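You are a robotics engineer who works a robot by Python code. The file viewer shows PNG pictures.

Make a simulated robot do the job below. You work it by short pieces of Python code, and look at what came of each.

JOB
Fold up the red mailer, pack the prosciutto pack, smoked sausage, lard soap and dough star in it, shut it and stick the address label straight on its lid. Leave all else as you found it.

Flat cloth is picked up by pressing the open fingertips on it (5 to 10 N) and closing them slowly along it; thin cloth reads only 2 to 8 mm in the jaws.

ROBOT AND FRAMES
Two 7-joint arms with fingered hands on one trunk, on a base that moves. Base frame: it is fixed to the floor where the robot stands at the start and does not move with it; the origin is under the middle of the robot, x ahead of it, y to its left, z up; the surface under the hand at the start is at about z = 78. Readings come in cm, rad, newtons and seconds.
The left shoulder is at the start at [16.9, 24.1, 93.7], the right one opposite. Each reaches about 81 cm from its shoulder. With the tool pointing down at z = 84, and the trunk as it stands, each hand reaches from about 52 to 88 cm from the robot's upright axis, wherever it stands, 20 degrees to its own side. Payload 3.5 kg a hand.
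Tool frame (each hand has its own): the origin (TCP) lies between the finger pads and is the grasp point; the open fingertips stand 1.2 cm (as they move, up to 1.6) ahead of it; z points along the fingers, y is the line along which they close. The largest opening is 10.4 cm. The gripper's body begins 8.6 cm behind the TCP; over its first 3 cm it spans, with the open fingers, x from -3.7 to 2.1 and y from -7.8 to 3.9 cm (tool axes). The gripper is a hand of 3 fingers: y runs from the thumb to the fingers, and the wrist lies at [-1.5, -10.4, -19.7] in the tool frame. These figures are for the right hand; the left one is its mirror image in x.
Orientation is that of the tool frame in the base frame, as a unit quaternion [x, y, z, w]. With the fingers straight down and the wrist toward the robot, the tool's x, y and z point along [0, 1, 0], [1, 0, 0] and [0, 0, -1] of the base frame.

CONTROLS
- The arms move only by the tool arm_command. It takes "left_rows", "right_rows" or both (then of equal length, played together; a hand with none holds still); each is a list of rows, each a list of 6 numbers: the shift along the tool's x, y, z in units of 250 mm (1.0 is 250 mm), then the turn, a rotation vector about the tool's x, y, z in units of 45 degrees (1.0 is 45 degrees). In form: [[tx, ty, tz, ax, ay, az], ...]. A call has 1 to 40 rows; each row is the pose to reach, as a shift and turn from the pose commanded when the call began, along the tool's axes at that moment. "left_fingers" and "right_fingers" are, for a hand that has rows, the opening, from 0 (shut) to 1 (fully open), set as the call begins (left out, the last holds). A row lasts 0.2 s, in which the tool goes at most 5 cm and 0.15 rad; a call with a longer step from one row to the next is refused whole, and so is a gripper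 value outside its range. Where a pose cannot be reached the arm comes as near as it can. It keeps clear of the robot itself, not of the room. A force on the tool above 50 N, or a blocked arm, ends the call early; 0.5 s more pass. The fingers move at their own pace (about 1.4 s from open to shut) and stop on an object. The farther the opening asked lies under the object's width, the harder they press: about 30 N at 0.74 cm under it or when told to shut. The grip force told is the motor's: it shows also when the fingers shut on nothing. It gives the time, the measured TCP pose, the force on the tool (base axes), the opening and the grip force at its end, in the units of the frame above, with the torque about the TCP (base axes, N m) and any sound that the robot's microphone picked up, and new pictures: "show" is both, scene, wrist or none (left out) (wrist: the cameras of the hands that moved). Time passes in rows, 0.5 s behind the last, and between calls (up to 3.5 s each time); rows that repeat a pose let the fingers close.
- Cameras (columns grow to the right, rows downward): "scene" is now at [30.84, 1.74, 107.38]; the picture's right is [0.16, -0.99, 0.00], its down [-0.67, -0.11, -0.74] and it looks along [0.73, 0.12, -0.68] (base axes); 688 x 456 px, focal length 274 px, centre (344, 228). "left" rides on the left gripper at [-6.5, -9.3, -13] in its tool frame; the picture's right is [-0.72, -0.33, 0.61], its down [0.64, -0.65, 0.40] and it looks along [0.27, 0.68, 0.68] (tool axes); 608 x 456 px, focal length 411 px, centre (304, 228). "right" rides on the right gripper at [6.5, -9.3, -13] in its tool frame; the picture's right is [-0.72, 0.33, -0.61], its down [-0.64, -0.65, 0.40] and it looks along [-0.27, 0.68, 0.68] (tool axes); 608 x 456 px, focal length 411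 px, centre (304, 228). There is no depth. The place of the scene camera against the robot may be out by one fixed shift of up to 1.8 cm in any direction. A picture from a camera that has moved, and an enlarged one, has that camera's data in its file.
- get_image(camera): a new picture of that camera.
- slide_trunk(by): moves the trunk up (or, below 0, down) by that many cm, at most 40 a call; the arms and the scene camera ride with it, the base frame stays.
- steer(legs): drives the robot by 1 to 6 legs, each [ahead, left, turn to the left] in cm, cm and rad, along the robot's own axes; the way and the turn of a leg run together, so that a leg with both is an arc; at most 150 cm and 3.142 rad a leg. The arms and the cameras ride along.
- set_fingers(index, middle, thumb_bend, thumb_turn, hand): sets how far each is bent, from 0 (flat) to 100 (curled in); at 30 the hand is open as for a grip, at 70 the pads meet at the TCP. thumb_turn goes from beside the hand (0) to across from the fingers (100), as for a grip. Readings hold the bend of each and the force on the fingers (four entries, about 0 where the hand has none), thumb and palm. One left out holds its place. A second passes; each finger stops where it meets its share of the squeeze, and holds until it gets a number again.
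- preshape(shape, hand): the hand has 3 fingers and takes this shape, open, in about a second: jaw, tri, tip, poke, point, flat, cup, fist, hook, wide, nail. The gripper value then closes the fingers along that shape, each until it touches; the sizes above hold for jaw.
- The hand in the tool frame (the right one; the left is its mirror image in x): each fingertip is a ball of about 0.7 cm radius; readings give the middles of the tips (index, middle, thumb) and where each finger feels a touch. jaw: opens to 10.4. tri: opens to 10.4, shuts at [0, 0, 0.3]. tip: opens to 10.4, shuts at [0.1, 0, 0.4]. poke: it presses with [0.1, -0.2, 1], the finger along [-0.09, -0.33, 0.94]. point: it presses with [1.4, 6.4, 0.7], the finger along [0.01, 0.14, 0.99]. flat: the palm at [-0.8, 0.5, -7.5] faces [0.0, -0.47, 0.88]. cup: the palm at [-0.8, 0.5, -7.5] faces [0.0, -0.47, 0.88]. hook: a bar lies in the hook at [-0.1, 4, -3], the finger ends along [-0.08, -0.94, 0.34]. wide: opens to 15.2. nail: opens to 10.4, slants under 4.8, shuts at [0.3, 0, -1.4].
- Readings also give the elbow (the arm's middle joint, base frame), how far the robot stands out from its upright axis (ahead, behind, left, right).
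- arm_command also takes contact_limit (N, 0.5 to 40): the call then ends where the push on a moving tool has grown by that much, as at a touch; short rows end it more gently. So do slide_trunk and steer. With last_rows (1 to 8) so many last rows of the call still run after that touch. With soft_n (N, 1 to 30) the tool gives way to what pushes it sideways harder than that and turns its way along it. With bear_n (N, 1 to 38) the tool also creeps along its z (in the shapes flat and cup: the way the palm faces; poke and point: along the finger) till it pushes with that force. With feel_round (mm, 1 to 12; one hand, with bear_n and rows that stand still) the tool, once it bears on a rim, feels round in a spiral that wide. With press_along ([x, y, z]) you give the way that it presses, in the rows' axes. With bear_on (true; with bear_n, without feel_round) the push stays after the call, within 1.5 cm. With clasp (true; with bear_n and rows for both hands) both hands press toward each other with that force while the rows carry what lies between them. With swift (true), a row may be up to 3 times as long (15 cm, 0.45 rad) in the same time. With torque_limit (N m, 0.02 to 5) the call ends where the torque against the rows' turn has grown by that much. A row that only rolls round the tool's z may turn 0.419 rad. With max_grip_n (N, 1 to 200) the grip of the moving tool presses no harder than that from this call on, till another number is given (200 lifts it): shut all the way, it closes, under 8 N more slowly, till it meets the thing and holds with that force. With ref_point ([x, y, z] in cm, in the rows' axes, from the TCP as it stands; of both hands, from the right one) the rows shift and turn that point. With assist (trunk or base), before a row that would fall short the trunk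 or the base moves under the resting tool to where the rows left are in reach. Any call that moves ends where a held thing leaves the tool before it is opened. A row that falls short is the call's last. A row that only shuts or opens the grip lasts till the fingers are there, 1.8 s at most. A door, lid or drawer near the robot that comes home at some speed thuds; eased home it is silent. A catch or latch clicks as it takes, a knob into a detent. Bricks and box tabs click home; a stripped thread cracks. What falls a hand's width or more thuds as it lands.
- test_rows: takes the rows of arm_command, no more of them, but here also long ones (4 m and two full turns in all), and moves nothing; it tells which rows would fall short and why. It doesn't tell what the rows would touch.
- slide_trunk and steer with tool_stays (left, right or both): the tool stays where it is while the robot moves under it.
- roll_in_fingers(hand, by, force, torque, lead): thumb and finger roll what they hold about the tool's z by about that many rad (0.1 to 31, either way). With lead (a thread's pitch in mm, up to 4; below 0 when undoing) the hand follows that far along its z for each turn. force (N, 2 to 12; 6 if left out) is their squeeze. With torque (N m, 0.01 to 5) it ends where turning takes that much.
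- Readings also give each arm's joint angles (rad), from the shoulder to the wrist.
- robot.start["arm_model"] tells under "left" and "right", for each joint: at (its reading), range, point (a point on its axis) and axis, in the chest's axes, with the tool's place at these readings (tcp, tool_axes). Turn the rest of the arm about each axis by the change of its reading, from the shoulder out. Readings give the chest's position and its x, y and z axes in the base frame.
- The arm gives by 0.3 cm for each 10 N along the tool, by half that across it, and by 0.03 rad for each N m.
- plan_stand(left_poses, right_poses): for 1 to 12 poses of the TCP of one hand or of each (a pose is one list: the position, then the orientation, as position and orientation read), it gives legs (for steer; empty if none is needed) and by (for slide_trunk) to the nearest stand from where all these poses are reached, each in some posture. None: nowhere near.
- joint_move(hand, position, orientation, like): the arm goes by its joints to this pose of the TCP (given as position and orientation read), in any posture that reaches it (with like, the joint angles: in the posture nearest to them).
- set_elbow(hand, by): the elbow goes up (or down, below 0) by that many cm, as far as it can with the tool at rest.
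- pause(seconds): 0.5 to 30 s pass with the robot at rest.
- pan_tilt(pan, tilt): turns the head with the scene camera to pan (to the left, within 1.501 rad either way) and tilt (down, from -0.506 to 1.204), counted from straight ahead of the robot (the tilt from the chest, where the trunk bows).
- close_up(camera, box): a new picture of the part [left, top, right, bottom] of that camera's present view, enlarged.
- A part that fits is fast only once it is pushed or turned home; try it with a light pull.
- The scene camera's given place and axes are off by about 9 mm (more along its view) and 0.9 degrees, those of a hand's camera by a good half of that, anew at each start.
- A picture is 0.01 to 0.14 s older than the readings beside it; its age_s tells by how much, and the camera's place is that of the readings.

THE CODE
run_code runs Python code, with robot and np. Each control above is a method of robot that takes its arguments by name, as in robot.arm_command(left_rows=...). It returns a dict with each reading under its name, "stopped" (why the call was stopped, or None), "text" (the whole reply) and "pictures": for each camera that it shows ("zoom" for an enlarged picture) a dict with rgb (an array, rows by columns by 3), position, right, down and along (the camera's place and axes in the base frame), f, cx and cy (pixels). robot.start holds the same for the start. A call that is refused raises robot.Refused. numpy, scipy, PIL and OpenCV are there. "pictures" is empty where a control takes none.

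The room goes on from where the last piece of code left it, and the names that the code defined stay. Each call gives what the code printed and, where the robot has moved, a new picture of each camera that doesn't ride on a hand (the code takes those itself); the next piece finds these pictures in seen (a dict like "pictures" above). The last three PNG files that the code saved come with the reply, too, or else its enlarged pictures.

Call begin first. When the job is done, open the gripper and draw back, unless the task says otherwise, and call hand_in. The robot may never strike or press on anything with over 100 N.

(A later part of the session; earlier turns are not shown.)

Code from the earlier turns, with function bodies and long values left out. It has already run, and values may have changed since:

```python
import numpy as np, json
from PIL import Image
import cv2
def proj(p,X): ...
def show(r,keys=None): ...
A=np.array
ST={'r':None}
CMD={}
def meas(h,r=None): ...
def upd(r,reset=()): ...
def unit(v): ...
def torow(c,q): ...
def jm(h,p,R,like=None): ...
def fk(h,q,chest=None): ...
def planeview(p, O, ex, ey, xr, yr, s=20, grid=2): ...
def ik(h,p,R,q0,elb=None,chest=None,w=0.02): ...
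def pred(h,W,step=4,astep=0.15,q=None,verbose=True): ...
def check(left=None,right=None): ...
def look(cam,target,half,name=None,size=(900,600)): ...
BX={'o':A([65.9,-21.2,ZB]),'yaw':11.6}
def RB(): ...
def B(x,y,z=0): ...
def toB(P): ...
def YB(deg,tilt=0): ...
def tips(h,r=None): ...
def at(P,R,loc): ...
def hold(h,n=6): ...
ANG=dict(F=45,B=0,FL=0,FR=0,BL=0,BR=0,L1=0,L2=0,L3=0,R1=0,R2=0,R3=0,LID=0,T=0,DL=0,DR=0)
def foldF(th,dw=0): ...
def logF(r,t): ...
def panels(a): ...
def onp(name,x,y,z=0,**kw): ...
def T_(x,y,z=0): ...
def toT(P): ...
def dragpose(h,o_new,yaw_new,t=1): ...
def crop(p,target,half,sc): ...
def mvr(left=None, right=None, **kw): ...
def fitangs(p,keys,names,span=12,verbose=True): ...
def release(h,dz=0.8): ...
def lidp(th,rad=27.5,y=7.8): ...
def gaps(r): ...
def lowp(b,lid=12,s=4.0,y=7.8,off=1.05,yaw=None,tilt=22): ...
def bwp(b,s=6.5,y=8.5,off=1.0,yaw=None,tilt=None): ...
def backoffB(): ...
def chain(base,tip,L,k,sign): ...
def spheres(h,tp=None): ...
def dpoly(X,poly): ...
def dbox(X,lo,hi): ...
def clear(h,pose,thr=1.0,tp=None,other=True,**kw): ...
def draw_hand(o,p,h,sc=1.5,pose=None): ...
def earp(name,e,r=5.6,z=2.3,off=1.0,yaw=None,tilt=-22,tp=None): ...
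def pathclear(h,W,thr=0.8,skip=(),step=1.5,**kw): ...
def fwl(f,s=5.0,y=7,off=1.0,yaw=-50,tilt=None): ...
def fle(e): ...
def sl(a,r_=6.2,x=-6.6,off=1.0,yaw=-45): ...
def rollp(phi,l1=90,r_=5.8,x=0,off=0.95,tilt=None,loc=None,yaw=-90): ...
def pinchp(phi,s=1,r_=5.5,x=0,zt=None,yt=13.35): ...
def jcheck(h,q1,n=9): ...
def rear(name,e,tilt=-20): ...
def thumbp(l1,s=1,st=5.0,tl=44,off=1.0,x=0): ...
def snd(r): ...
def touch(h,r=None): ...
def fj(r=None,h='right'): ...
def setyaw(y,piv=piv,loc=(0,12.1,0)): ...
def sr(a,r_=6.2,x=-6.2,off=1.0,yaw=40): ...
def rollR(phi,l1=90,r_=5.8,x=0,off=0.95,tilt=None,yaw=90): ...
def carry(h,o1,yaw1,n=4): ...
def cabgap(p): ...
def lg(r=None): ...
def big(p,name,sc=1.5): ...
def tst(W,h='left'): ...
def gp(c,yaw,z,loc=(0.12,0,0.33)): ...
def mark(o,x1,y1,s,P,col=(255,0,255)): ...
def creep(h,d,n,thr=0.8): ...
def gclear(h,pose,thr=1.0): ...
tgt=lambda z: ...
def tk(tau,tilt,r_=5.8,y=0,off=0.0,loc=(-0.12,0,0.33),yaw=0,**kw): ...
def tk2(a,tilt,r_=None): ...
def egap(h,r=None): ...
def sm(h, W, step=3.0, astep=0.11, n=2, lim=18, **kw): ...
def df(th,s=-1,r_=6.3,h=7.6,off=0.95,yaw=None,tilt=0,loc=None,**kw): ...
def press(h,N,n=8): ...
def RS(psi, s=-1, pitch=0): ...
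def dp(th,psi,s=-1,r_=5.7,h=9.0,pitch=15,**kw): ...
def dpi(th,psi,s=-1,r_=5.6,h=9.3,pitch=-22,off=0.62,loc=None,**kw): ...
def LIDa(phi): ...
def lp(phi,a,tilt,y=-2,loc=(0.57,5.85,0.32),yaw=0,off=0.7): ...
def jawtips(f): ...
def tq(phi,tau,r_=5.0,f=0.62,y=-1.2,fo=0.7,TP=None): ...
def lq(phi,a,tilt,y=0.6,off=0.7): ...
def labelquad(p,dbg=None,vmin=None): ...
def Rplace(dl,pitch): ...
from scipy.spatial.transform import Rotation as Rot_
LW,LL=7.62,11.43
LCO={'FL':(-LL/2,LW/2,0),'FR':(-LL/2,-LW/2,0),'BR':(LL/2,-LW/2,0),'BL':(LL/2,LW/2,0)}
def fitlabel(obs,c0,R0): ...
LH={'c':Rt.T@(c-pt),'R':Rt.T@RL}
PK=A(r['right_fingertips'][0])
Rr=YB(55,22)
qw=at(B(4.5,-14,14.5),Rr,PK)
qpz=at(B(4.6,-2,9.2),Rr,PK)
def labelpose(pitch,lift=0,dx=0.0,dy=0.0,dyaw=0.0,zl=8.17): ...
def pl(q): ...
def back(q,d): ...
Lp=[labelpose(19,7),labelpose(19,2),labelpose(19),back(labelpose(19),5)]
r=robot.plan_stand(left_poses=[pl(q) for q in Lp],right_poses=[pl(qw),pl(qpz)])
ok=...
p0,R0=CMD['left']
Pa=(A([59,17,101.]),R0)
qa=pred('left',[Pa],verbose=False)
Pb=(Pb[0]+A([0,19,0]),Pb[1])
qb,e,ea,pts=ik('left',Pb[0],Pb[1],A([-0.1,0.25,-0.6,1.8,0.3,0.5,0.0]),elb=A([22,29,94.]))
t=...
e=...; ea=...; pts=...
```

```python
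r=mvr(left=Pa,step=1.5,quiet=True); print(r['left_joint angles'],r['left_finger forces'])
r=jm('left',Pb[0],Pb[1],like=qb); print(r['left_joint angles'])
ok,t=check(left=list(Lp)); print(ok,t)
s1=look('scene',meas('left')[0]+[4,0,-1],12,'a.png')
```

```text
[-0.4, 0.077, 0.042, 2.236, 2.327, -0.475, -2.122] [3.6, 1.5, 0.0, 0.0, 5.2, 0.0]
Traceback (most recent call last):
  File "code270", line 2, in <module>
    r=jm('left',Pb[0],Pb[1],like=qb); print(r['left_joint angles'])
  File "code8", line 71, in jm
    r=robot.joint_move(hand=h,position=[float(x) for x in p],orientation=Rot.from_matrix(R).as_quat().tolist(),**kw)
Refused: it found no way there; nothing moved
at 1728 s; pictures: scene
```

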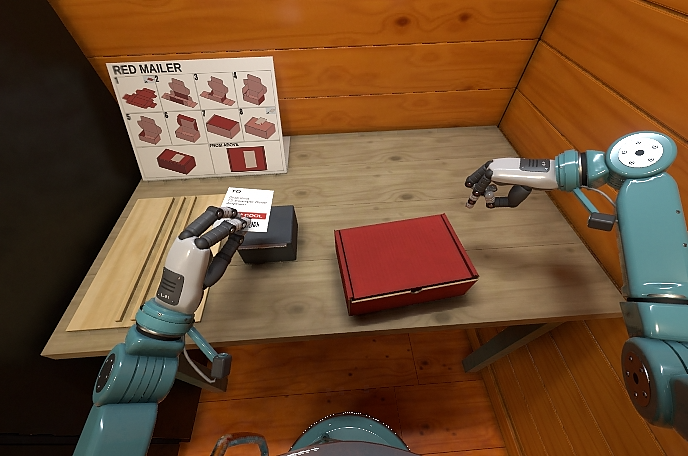

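```python
qa=A(ST['r']['left_joint angles'])
q1=A([-0.15,0.22,-0.35,2.2,2.2,-0.12,-2.0]); P1=fk('left',q1); 
q2=q1.copy(); q2[4:]=[1.2,0.15,-1.0]; P2=fk('left',q2)
for P in (P1,P2):
    cs_=A([P[0]+P[1]@(LH['c']+LH['R']@A(v)) for v in LCO.values()]); print(P[0].round(1),P[1][:,2].round(2),'label min z',cs_[:,2].min().round(1),'elb',P[2][3].round(0))
tst([P1[:2]],'left')
for Pt,lk in [(P2,q2)]:
    try:
        print(robot.test_rows(left_rows=[torow(CMD['left'],Pt[:2])])['text'])
    except Exception as e: print(e)
```

```text
[ 62.5   6.7 101.8] [ 0.83 -0.48 -0.29] label min z 98.5 elb [18. 28. 92.]
[ 64.7  11.4 102.1] [ 0.91 -0.31 -0.27] label min z 98.9 elb [18. 28. 92.]
True  q [-0.16  0.2  -0.33  2.2   2.08 -0.14 -1.89] elb [18. 28. 92.] cab 29 41
every row is in reach
left fingertips at the last pose, as now bent (base frame): [[65.0, 10.7, 102.4], [65.5, 12.3, 102.4], [64.8, 11.1, 101.4]]
at 1728 s; pictures: scene
```

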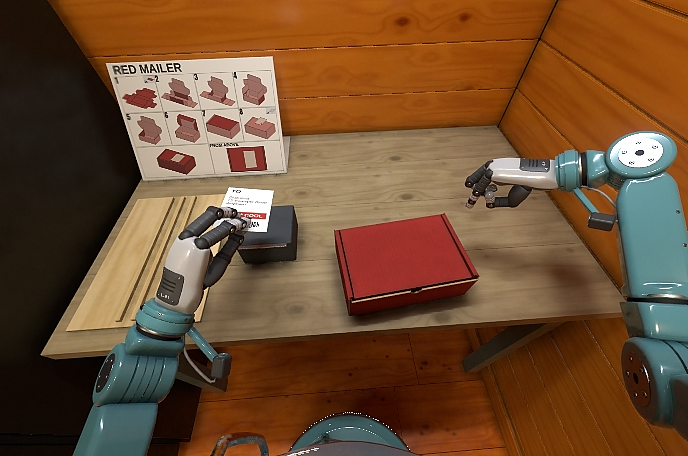

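```python
r=mvr(left=P1[:2],step=1.5,quiet=True); print(r['left_joint angles'],r['left_elbow'],r['left_finger forces'])
qa=A(r['left_joint angles'])
q2=qa.copy(); q2[1]+=0.2; q2[2]-=0.25; s_=qa[4]+qa[6]; q2[4:]=[1.3,0.3,s_-1.3]; P2=fk('left',q2); print(P2[0].round(1),P2[1].round(2),P2[2][3])
try:
    r=jm('left',P2[0],P2[1],like=q2); print(r['left_joint angles'])
except robot.Refused as e: print('refused',e)
```

```text
[-0.159, 0.201, -0.339, 2.192, 2.152, -0.143, -1.965] [18.2, 27.8, 91.86] [3.8, 1.6, 0.1, 0.0, 5.4, 0.0]
[60.2  6.5 97.8] [[ 0.39  0.36  0.85]
 [ 0.92 -0.07 -0.39]
 [-0.08  0.93 -0.36]] [17.98 33.06 93.3 ]
refused it found no way there; nothing moved
at 1731 s; pictures: scene
```

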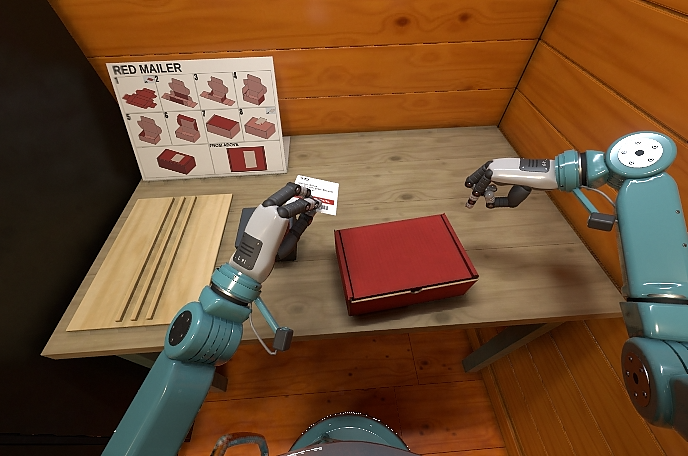

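```python
qa=A(ST['r']['left_joint angles']); s_=qa[4]+qa[6]
qe=A([0.05,0.2,-0.7,2.15])
W=[]
for t,j5,j6 in [(0.1,1.6,-0.25),(0.3,0.8,-0.28),(0.5,0.0,-0.28),(0.7,-0.8,-0.3),(1.0,-1.6,-0.45)]:
    q=np.r_[qa[:4]+(qe-qa[:4])*t,j5,j6,s_-j5]; P=fk('left',q); W.append(P[:2])
    cs_=A([P[0]+P[1]@(LH['c']+LH['R']@A(v)) for v in LCO.values()]); print(P[0].round(1),P[1][:,2].round(2),P[1][:,1].round(2),'label min z',cs_[:,2].min().round(1),'elb',P[2][3].round(0))
tst(W,'left'); tst(W+Lp[:3],'left'); print(check(left=W+Lp))
```

```text
[ 60.8   2.8 100. ] [ 0.73 -0.58 -0.36] [ 0.3  -0.2   0.93] label min z 96.0 elb [19. 28. 92.]
[61.3  1.  96.8] [ 0.67 -0.54 -0.51] [ 0.44 -0.27  0.86] label min z 91.1 elb [20. 28. 92.]
[63.2  1.7 96.4] [ 0.7  -0.46 -0.54] [ 0.52 -0.19  0.83] label min z 90.3 elb [21. 28. 91.]
[64.7  2.5 99.2] [ 0.8  -0.4  -0.45] [ 0.47 -0.05  0.88] label min z 94.1 elb [22. 27. 91.]
[ 64.7   2.9 105.4] [ 0.91 -0.37 -0.21] [0.28 0.15 0.95] label min z 102.4 elb [24. 27. 91.]
True  q [ 0.03  0.17 -0.68  2.15  1.52  0.42 -1.35] elb [23. 26. 91.] cab 31 50
False left hand would fall short: row 10 (row 10: the arm would meet the robot's body; short by 0.7 cm and 0.0 rad; the last pose is in reach with the trunk moved by -5.0 cm; with assist the robot looks for a place from which the rows are in reach)
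left fingertips at the last pose, as now bent (base frame): [[61.6, -12.9, 89.9], [62.0, -11.2, 89.8], [61.3, -12.4, 88.9]] q [ 0.17 -0.13 -1.1   1.27  1.    1.04 -0.88] elb [27. 17. 92.] cab 41 66
(False, "left hand would fall short: row 10 (row 10: the arm would meet the robot's body; short by 0.7 cm and 0.0 rad; another posture of the arm reaches the last pose; with assist the robot looks for a place from which the rows are in reach)\nleft fingertips at the last pose, as now bent (base frame): [[56.8, -11.4, 89.9], [57.2, -9.8, 89.8], [56.5, -10.9, 88.9]]")
at 1731 s; pictures: scene
```

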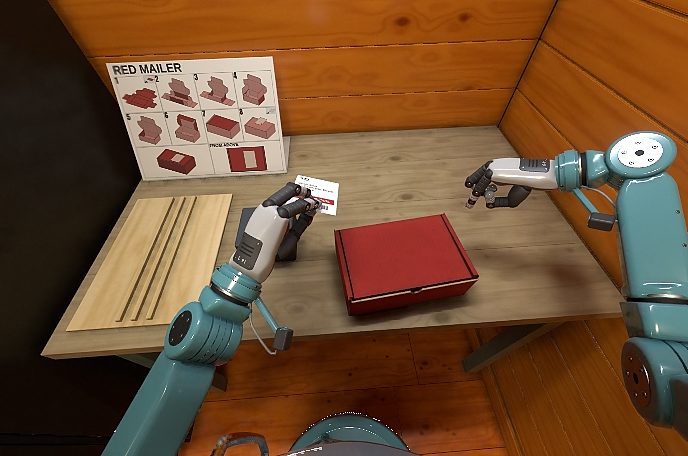

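```python
for w in W:
    r=mvr(left=(w[0]+[0,0,2],w[1]),step=1.5,astep=0.07,quiet=True); print(r['left_joint angles'],r['left_elbow'],r['left_finger forces'])
print(check(left=list(Lp)))
for dz in (2,4,6): print(dz,check(left=[(q[0]+[0,0,dz],q[1]) for q in Lp])[0])
```

```text
[0.038, 0.471, -0.607, 2.241, 2.187, 0.091, -1.84] [23.62, 35.32, 93.97] [3.8, 1.5, 0.0, 0.0, 5.4, 0.0]
[0.241, 0.583, -0.86, 2.231, 2.393, 0.368, -1.918] [28.29, 38.35, 95.13] [3.8, 1.6, 0.0, 0.0, 5.4, 0.0]
[0.246, 0.51, -0.867, 2.224, 2.421, 0.532, -1.967] [28.63, 36.26, 94.71] [3.8, 1.5, 0.0, 0.0, 5.3, 0.1]
[0.168, 0.375, -0.78, 2.21, 2.224, 0.538, -1.89] [26.98, 32.41, 92.72] [3.8, 1.6, 0.0, 0.0, 5.3, 0.0]
[0.052, 0.166, -0.682, 2.204, 1.719, 0.421, -1.56] [24.34, 26.39, 91.13] [3.8, 1.4, 0.1, 0.1, 5.2, 0.0]
(True, 'every row is in reach\nleft fingertips at the last pose, as now bent (base frame): [[56.8, -11.4, 89.9], [57.2, -9.8, 89.8], [56.5, -11.0, 88.9]]')
2 True
4 True
6 True
at 1736 s; pictures: scene
```

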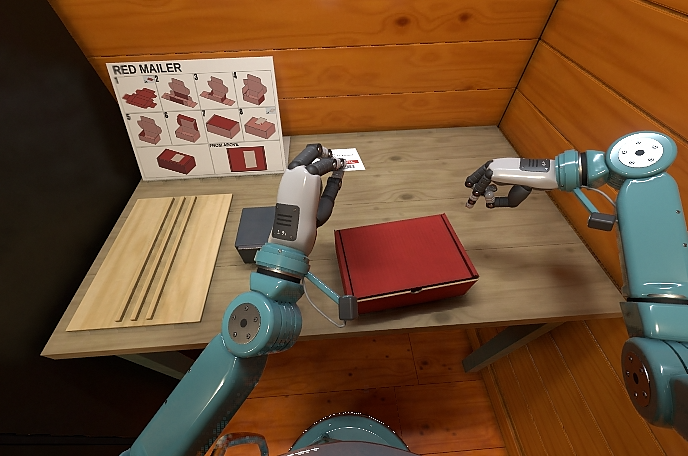

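```python
ps=look('scene',B(0,0,8),17); pr=look('right',B(0,0,8),15)
def lidview(p,name,s=32,xr=(-10,10),yr=(-14,14)):
    n=onp('LID',31.4,0,-0.3)-onp('LID',16.1,0,-0.3); exx=-unit(n)
    O=B(0,0,8.05)
    o=planeview(p,O,-RB()[:,1],-exx,(-yr[1],-yr[0]),(-xr[1],-xr[0]),s=s,grid=2)
    if name: Image.fromarray(np.clip(o.astype(float)*1.5,0,255).astype(np.uint8)).save(name)
    return o
ANG['LID']=LIDa(-1.6); print(toB(onp('LID',31.4,0,-0.3)),toB(onp('LID',16.1,0,-0.3)),toB(onp('LID',27.3,0,-0.3)))
a=lidview(ps,'a.png'); b=lidview(pr,'b.png')
```

```text
[-7.18  0.    7.77] [8.11 0.   8.2 ] [-3.09 -0.    7.88]
at 1736 s; pictures: a.png, b.png
```

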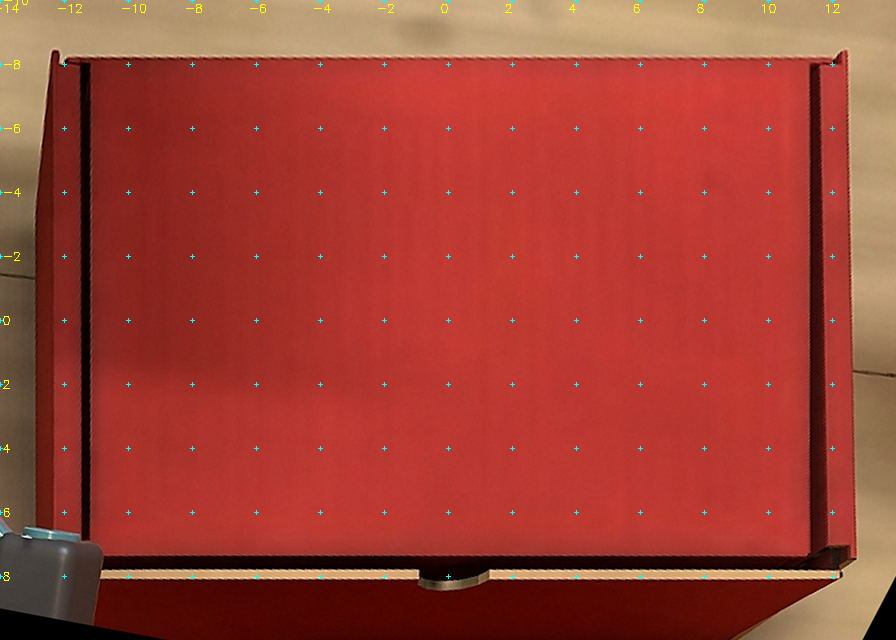

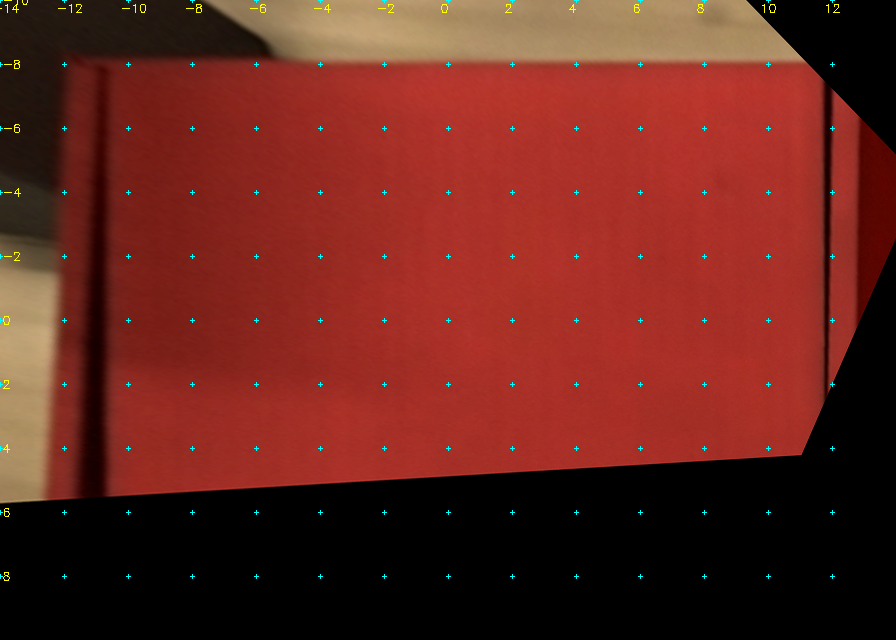

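```python
r=mvr(left=[labelpose(19,9),labelpose(19,5),labelpose(19,2.5)],step=1.5,astep=0.07,hold=2); print(r['left_joint angles'])
pt,Rt=meas('left'); cw=pt+Rt@LH['c']; RLw=Rt@LH['R']
s1=look('scene',cw,10); l1=look('left',cw,8); r1=look('right',cw,9)
for p,n in ((s1,'a.png'),(l1,'b.png'),(r1,'c.png')):
    o=p['rgb'].copy()
    for k,v in LCO.items():
        uv=proj(p,cw+RLw@A(v)); cv2.drawMarker(o,(int(round(uv[0])),int(round(uv[1]))),(0,255,255),cv2.MARKER_CROSS,9,1); print(n,k,uv.round(0))
    Image.fromarray(o).save(n)
```

```text
L p=[ 61.14 -12.38  92.04] F=[ 0.2 -0.5  0.1] w=0.0 ff=[3.8 1.5 0.  0.1 5.2 0. ] elb=[32.32 19.63 92.18]
R p=[ 72.23 -22.52  93.03] F=[-0.1  0.  -0.3] w=0.0 ff=[0.1 0.  0.  0.  0.  0.1] elb=[ 40.79 -37.15  98.11]
left joints allow a turn about the tool's z of: [2.094, -0.175]
stops so far: 3
[0.38, -0.04, -1.393, 1.372, 1.375, 1.234, -1.065]
a.png FL [293. 376.]
a.png FR [568. 329.]
a.png BR [394. 112.]
a.png BL [163. 148.]
b.png FL [172. 103.]
b.png FR [734. 104.]
b.png BR [621. 421.]
b.png BL [274. 421.]
c.png FL [127. 191.]
c.png FR [234. 361.]
c.png BR [778. 410.]
c.png BL [582. 263.]
at 1740 s; pictures: scene, a.png, b.png, c.png
```

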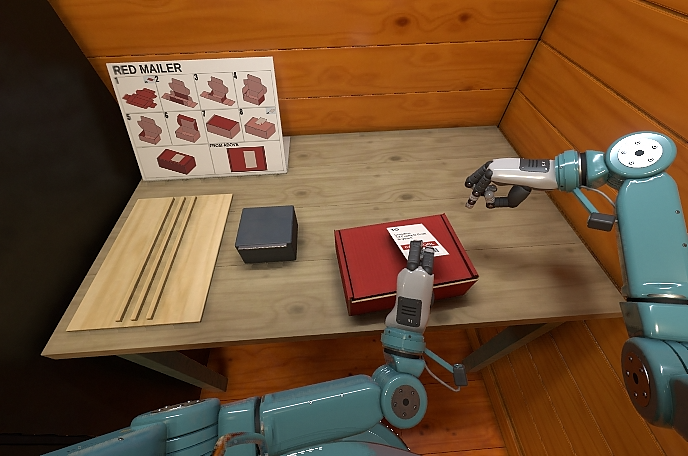

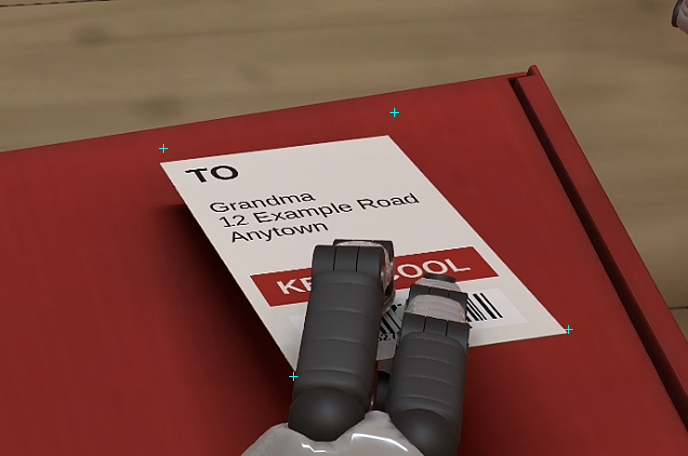

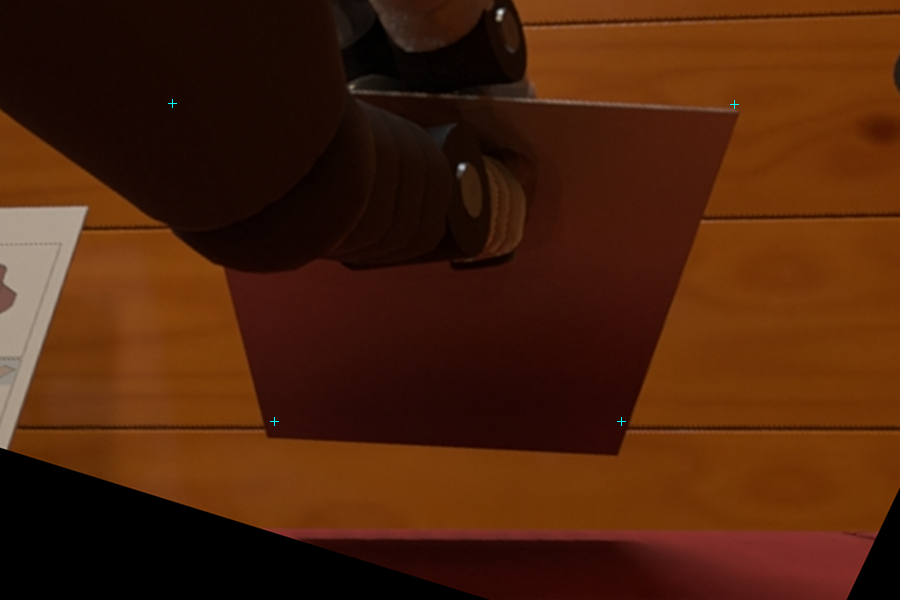

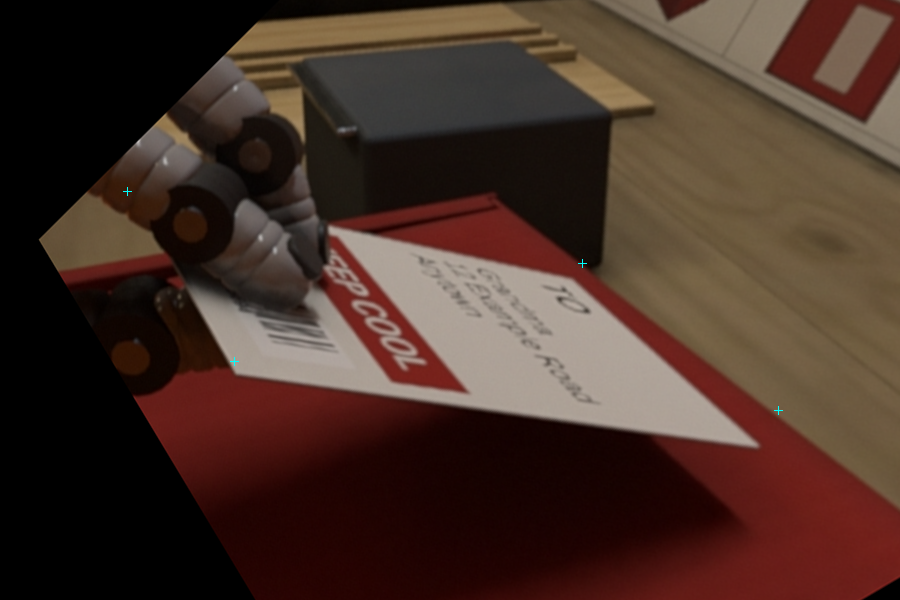

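```python
obs=[(s1,'FR',(566,333)),(s1,'BR',(388,135)),(s1,'BL',(160,162)),(l1,'FR',(740,111)),(l1,'BR',(618,455)),(l1,'BL',(268,437)),(r1,'FR',(236,374)),(r1,'BR',(760,447)),(r1,'BL',(570,277))]
for sel in ([0,1,2,3,4,5],list(range(9))):
    c,RL,res=fitlabel([obs[i] for i in sel],cw,RLw); print(toB(c).round(2),Rot_.from_matrix(RB().T@RL).as_euler('ZYX',degrees=True).round(1),res)
c,RL,res=fitlabel(obs[:6],cw,RLw)
LH={'c':Rt.T@(c-pt),'R':Rt.T@RL}; print(LH['c'].round(2),LH['R'].round(3))
for pitch in (18,19,20,21,22):
    q=labelpose(pitch); print(pitch,toB(q[0]).round(1),(RB().T@q[1])[:,2].round(2),clear('left',q,2.5,other=False),check(left=[q])[0])
```

```text
[ 0.1  -1.98 12.19] [ 0.8 22.5  3.2] [ 0.07  0.    0.01 -0.01 -0.   -0.01 -0.05  0.02 -0.    0.01 -0.01  0.01]
[ 0.13 -2.   12.16] [ 0.9 22.6  3.3] [ 0.08 -0.02 -0.   -0.01 -0.   -0.01 -0.02  0.07  0.    0.04 -0.    0.03 -0.04 -0.05 -0.03 -0.04  0.03  0.  ]
[ 2.12 -0.15  3.78] [[ 0.51  0.86 -0.07]
 [-0.06  0.12  0.99]
 [ 0.86 -0.5   0.12]]
18 [-3.7 -1.9 11.2] [ 0.85 -0.5  -0.16] {'F': 'thumb2 -0.3', 'LID': 'thumb2 0.4', 'T': 'thumb2 0.4'} True
19 [-3.7 -1.9 11.3] [ 0.85 -0.5  -0.17] {'F': 'thumb2 -0.0', 'LID': 'thumb2 0.7', 'T': 'thumb2 0.6'} True
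20 [-3.6 -1.9 11.5] [ 0.85 -0.5  -0.19] {'F': 'thumb2 0.2', 'LID': 'thumb2 0.9', 'T': 'thumb2 0.8'} True
21 [-3.6 -1.9 11.7] [ 0.84 -0.5  -0.2 ] {'F': 'thumb2 0.5', 'LID': 'thumb2 1.1', 'T': 'thumb2 1.0'} True
22 [-3.5 -1.9 11.8] [ 0.84 -0.5  -0.22] {'F': 'thumb2 0.7', 'LID': 'thumb2 1.3', 'T': 'thumb2 1.3'} True
at 1740 s; pictures: scene
```

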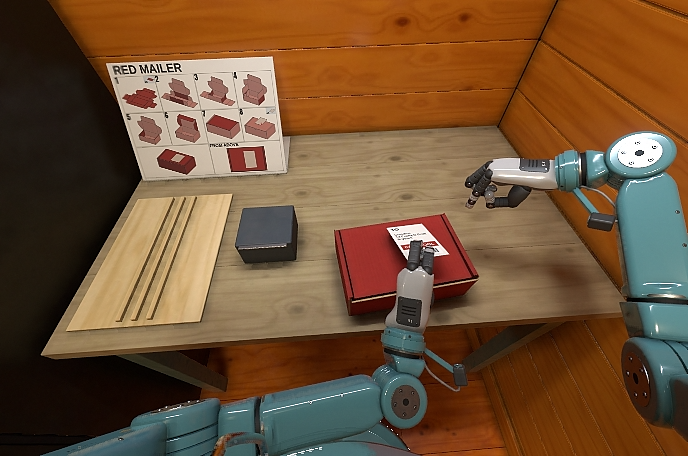

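```python
r=mvr(left=[labelpose(21,1.8,dx=0.05),labelpose(21,0.6,dx=0.05)],step=0.6,astep=0.04,hold=2,quiet=True); print(r['left_finger forces'],r['left_force'])
def labshots(save_=True):
    pt,Rt=meas('left'); cw=pt+Rt@LH['c']; RLw=Rt@LH['R']
    s1=look('scene',cw,10); l1=look('left',cw,8); r1=look('right',cw,9)
    for p,n in ((s1,'a.png'),(l1,'b.png'),(r1,'c.png')):
        o=p['rgb'].copy()
        for k,v in LCO.items():
            uv=proj(p,cw+RLw@A(v)); cv2.drawMarker(o,(int(round(uv[0])),int(round(uv[1]))),(0,255,255),cv2.MARKER_CROSS,9,1); print(n,k,uv.round(0),end='; ')
        Image.fromarray(o).save(n); print()
    return pt,Rt,cw,RLw,s1,l1,r1
pt,Rt,cw,RLw,s1,l1,r1=labshots()
print(toB(cw).round(2),Rot_.from_matrix(RB().T@RLw).as_euler('ZYX',degrees=True).round(1))
```

```text
[3.7, 1.6, 0.0, 0.0, 5.4, 0.0] [-0.8, 0.0, -0.5]
a.png FL [291. 373.]; a.png FR [567. 328.]; a.png BR [396. 115.]; a.png BL [164. 150.]; 
b.png FL [167.  89.]; b.png FR [726.  87.]; b.png BR [626. 432.]; b.png BL [279. 432.]; 
c.png FL [127. 183.]; c.png FR [241. 374.]; c.png BR [772. 417.]; c.png BL [580. 254.]; 
[ 0.48 -2.15 10.74] [-0.4 20.9 -0. ]
at 1741 s; pictures: scene, a.png, b.png, c.png
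```

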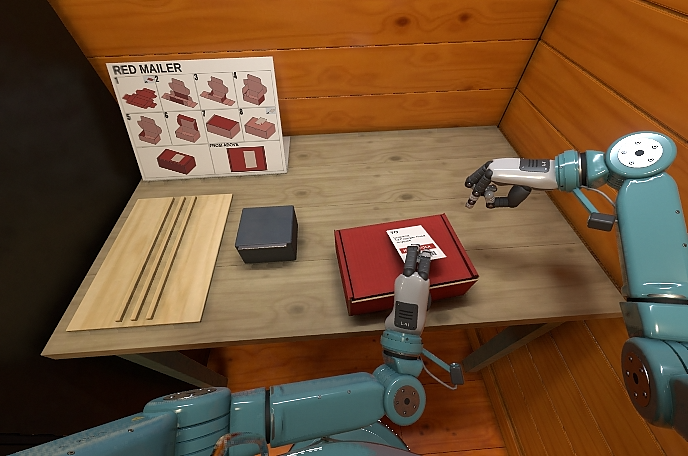

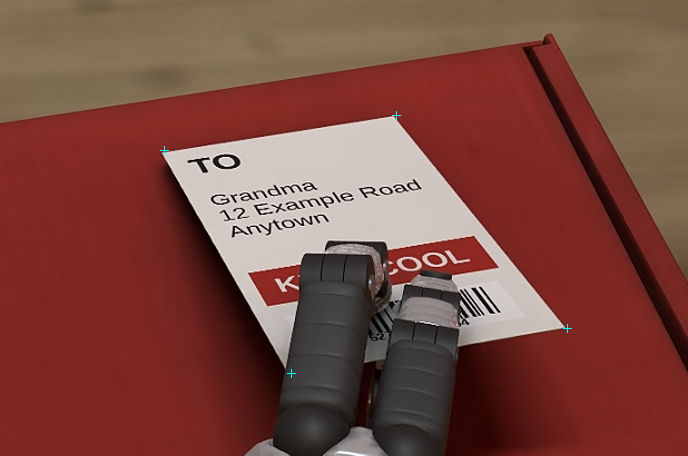

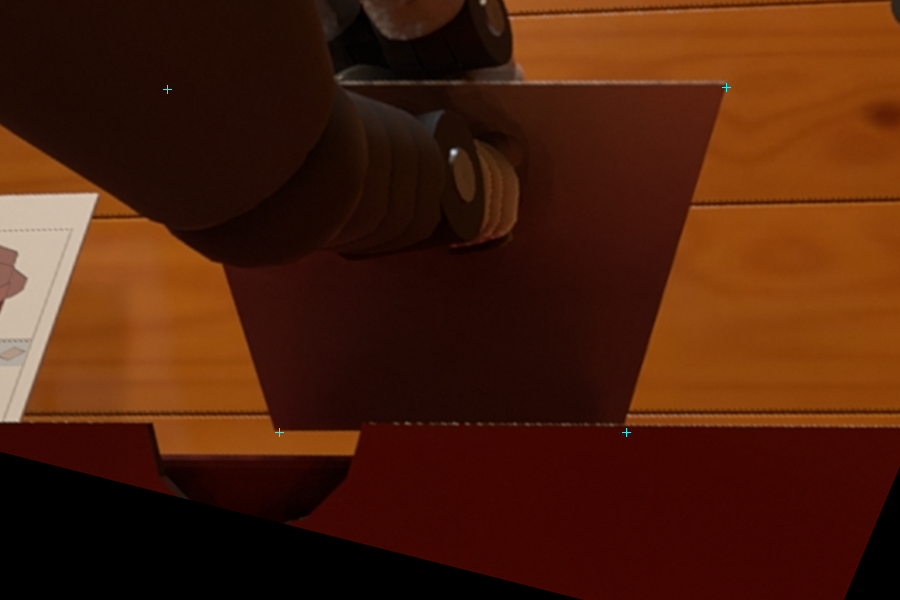

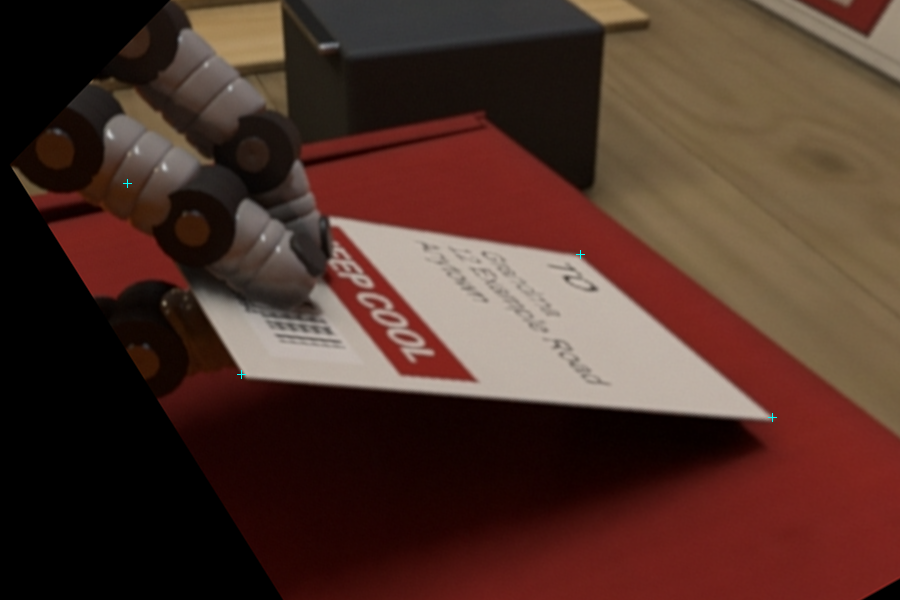

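```python
r=mvr(left=labelpose(21,-0.15,dx=0.05,dy=0.1,dyaw=0.2),step=0.3,astep=0.04,hold=2,quiet=True); print(r['left_finger forces'],r['left_force'],snd(r))
PKc=A(r['right_fingertips'][0]); print(PKc)
def pk(x,y,z,R=None): return at(B(x,y,z),Rr if R is None else R,PKc)
# ball centre over the label, 1.2 cm from its far edge
xs=5.92-1.2*np.cos(np.radians(20))+0.7*np.sin(np.radians(20)); zs=8.15+1.2*np.sin(np.radians(20))+0.7*np.cos(np.radians(20)); print(xs,zs)
W=[pk(xs,-6,13.5),pk(xs,-2,zs+1.5)]
print(pathclear('right',W,thr=2.5))
r=mvr(right=W,step=1.5,quiet=True); show(r)
pt,Rt,cw,RLw,s1,l1,r1=labshots()
```

```text
[3.7, 1.8, 0.1, 0.1, 5.2, 0.0] [-0.7, -0.3, -0.1] []
[0.18 0.11 0.3 ]
5.0317829553848785 9.218209006540938
{'LID': 'index3 2.0'}
L p=[ 61.51 -12.18  89.69] F=[-0.7 -0.2 -0.4] w=0.04 ff=[3.7 1.6 0.1 0.  5.3 0. ] elb=[33.72 18.43 93.28]
R p=[ 69.92 -10.71  89.32] F=[ 0.2 -0.1 -0.2] w=0.0 ff=[0.  0.  0.  0.  0.1 0. ] elb=[ 38.99 -31.92  95.09]
right joints allow a turn about the tool's z of: [1.047, -2.618]
stops so far: 3
a.png FL [288. 374.]; a.png FR [561. 329.]; a.png BR [394. 116.]; a.png BL [163. 152.]; 
b.png FL [167.  87.]; b.png FR [725.  84.]; b.png BR [628. 434.]; b.png BL [280. 434.]; 
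c.png FL [ 72. 262.]; c.png FR [393. 515.]; c.png BR [727. 328.]; c.png BL [474. 208.];
at 1745 s; pictures: scene, a.png, b.png, c.png
```

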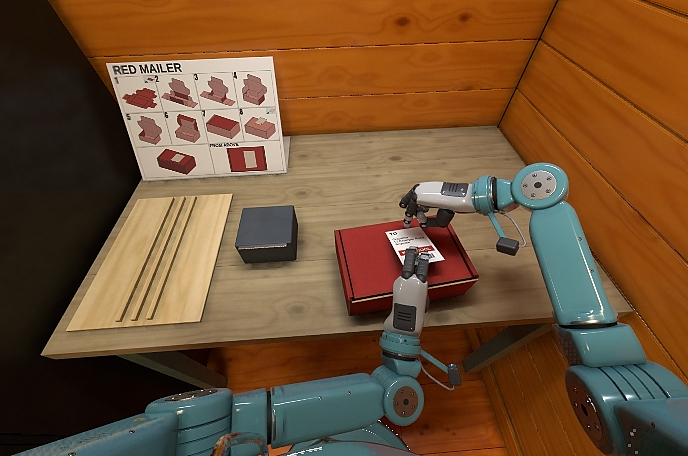

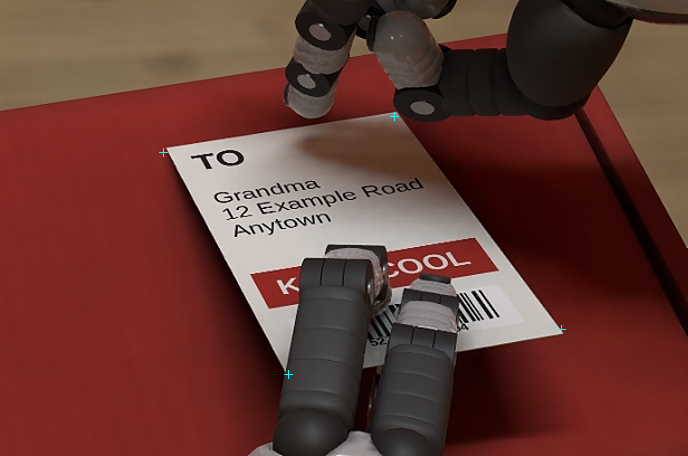

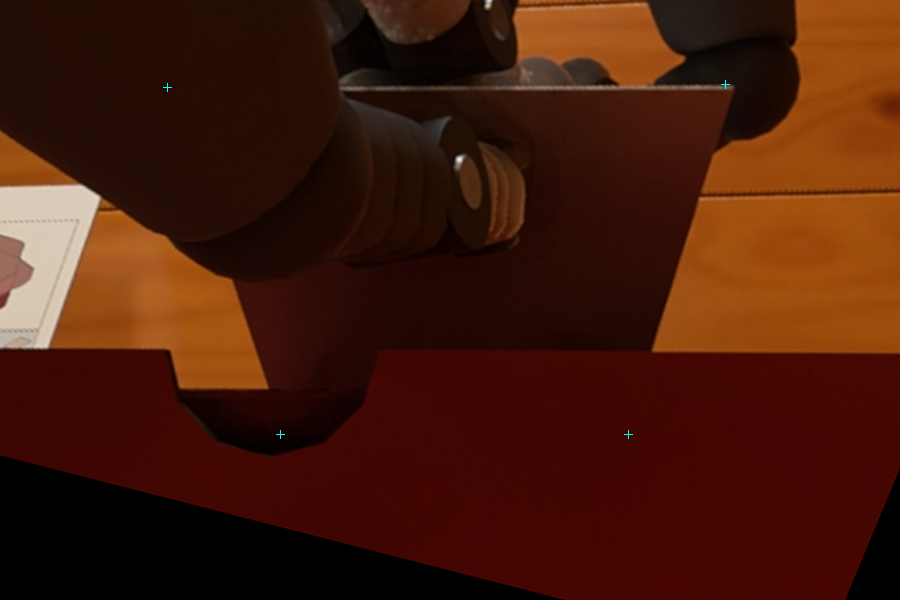

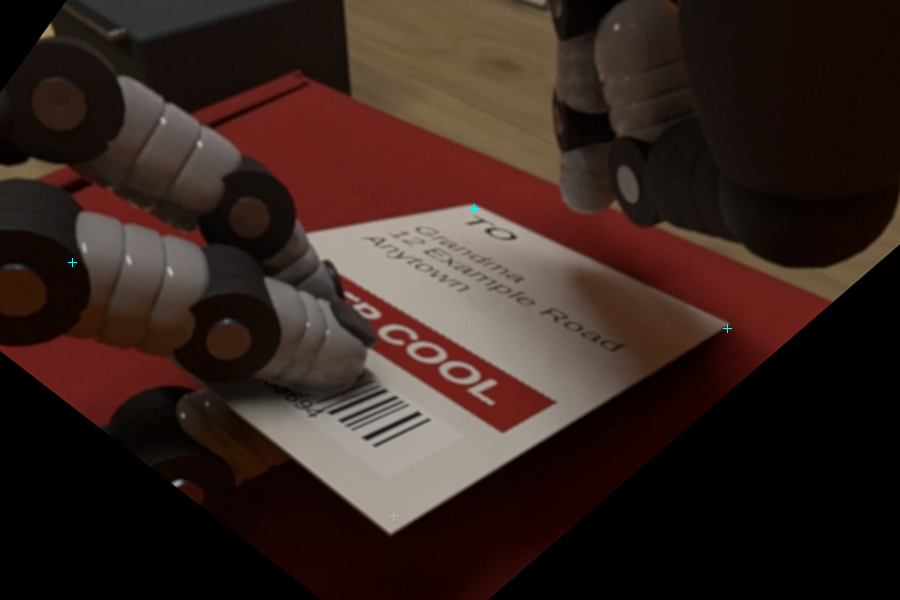

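```python
r=creep('right',[0,0,-0.2],10,thr=0.5); print(r['right_finger forces'],touch('right'),toB(tips('right'))[0].round(2),r['left_finger forces'])
if max(r['right_finger forces'])>0.5:
    r=hold('right',3); print(touch('right'),snd(r))
pt,Rt,cw,RLw,s1,l1,r1=labshots()
```

```text
[0.7, 0.0, 0.0, 0.0, 0.1, 0.1] [[4.77, -1.91, 8.3], None, None] [ 5.05 -1.95  8.91] [3.6, 1.6, 0.1, 0.1, 5.2, 0.0]
L p=[ 61.49 -12.17  89.68] F=[-0.8 -0.6  0.3] w=0.0 ff=[3.6 1.6 0.  0.1 5.3 0. ] elb=[33.72 18.43 93.28]
R p=[ 70.05 -10.44  87.31] F=[1.6 1.5 4.6] w=0.0 ff=[4.5 0.  0.1 0.  0.1 0. ] elb=[ 38.67 -31.65  94.6 ]
right joints allow a turn about the tool's z of: [1.047, -2.618]
stops so far: 3
[[5.07, -1.57, 8.24], None, None] []
a.png FL [287. 373.]; a.png FR [563. 327.]; a.png BR [394. 113.]; a.png BL [162. 149.]; 
b.png FL [167.  87.]; b.png FR [725.  84.]; b.png BR [628. 433.]; b.png BL [280. 434.]; 
c.png FL [ 67. 247.]; c.png FR [386. 483.]; c.png BR [724. 338.]; c.png BL [474. 232.];
at 1751 s; pictures: scene, a.png, b.png, c.png
```

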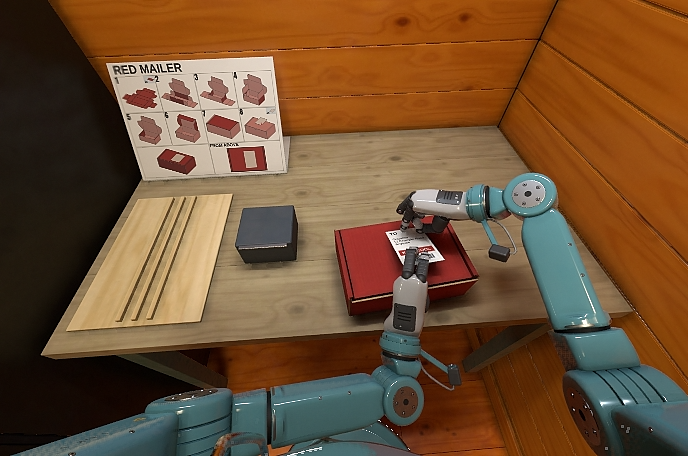

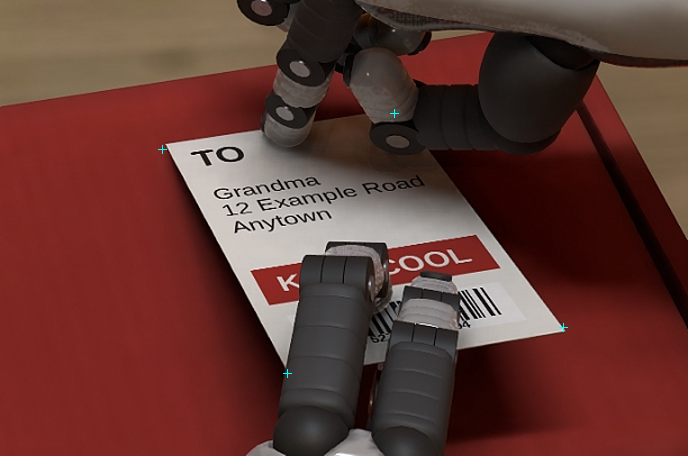

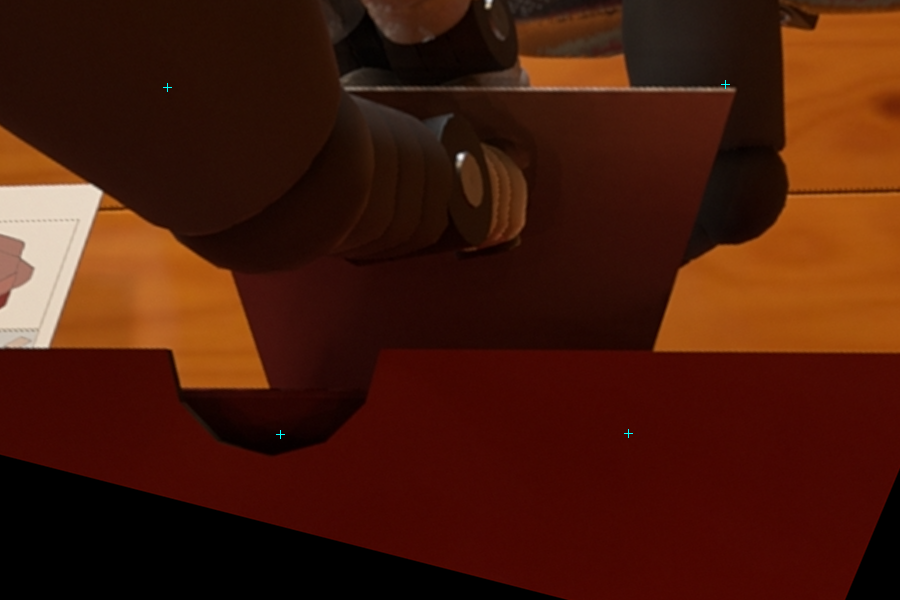

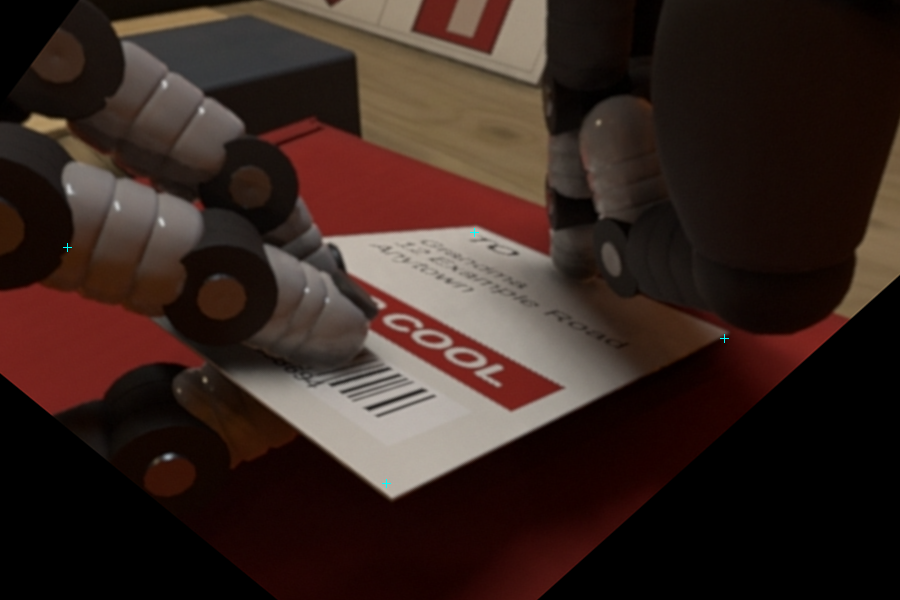

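```python
print(ST['r']['left_bend'])
r=robot.set_fingers(index=54,middle=54,hand='left'); upd(r); show(r); print(toB(tips('left')).round(2),r['left_bend'])
p0,R0=CMD['left']
for dx,dz in [(0.6,0),(1.2,-0.1),(1.8,-0.3),(2.3,-0.5),(2.8,-0.7),(3.4,-0.8),(4.5,-0.8)]:
    q=(p0+RB()@A([-dx,0,dz]),R0); print(dx,dz,clear('left',q,2.0,other=False),check(left=[q])[0])
pt,Rt,cw,RLw,s1,l1,r1=labshots()
```

```text
[70.0, 70.0, 71.0, 100.0]
L p=[ 61.51 -12.18  89.68] F=[-0.3 -0.5  0.1] w=0.46 ff=[0.  0.1 0.  0.  0.2 0. ] elb=[33.72 18.43 93.28]
R p=[ 70.05 -10.42  87.36] F=[0.7 1.  2.7] w=0.0 ff=[3.  0.  0.  0.1 0.  0. ] elb=[ 38.67 -31.62  94.79]
stops so far: 3
[[-2.94 -2.42 12.54]
 [-2.35 -0.83 12.47]
 [-3.56 -2.09 10.63]] [63.0, 64.0, 71.0, 100.0]
0.6 0 {'F': 'thumb2 0.3', 'LID': 'thumb2 0.9', 'T': 'thumb2 0.8'} True
1.2 -0.1 {'F': 'thumb2 0.3', 'LID': 'thumb2 0.9', 'T': 'thumb2 0.8'} True
1.8 -0.3 {'F': 'thumb2 0.1', 'LID': 'thumb2 0.8', 'T': 'thumb2 0.7'} True
2.3 -0.5 {'F': 'thumb2 -0.0', 'LID': 'thumb2 0.7', 'T': 'thumb2 0.6'} True
2.8 -0.7 {'F': 'thumb2 -0.2', 'LID': 'thumb2 0.7', 'T': 'thumb2 0.7'} True
3.4 -0.8 {'F': 'thumb2 -0.1', 'LID': 'thumb3 1.0', 'T': 'thumb3 1.0'} True
4.5 -0.8 {'F': 'thumb3 0.5', 'LID': 'thumb3 1.6', 'T': 'thumb3 1.6'} True
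a.png FL [288. 375.]; a.png FR [562. 329.]; a.png BR [394. 117.]; a.png BL [164. 152.]; 
b.png FL [167.  87.]; b.png FR [725.  84.]; b.png BR [627. 433.]; b.png BL [280. 434.]; 
c.png FL [ 67. 251.]; c.png FR [393. 488.]; c.png BR [723. 335.]; c.png BL [472. 229.];
at 1752 s; pictures: scene, a.png, b.png, c.png
```

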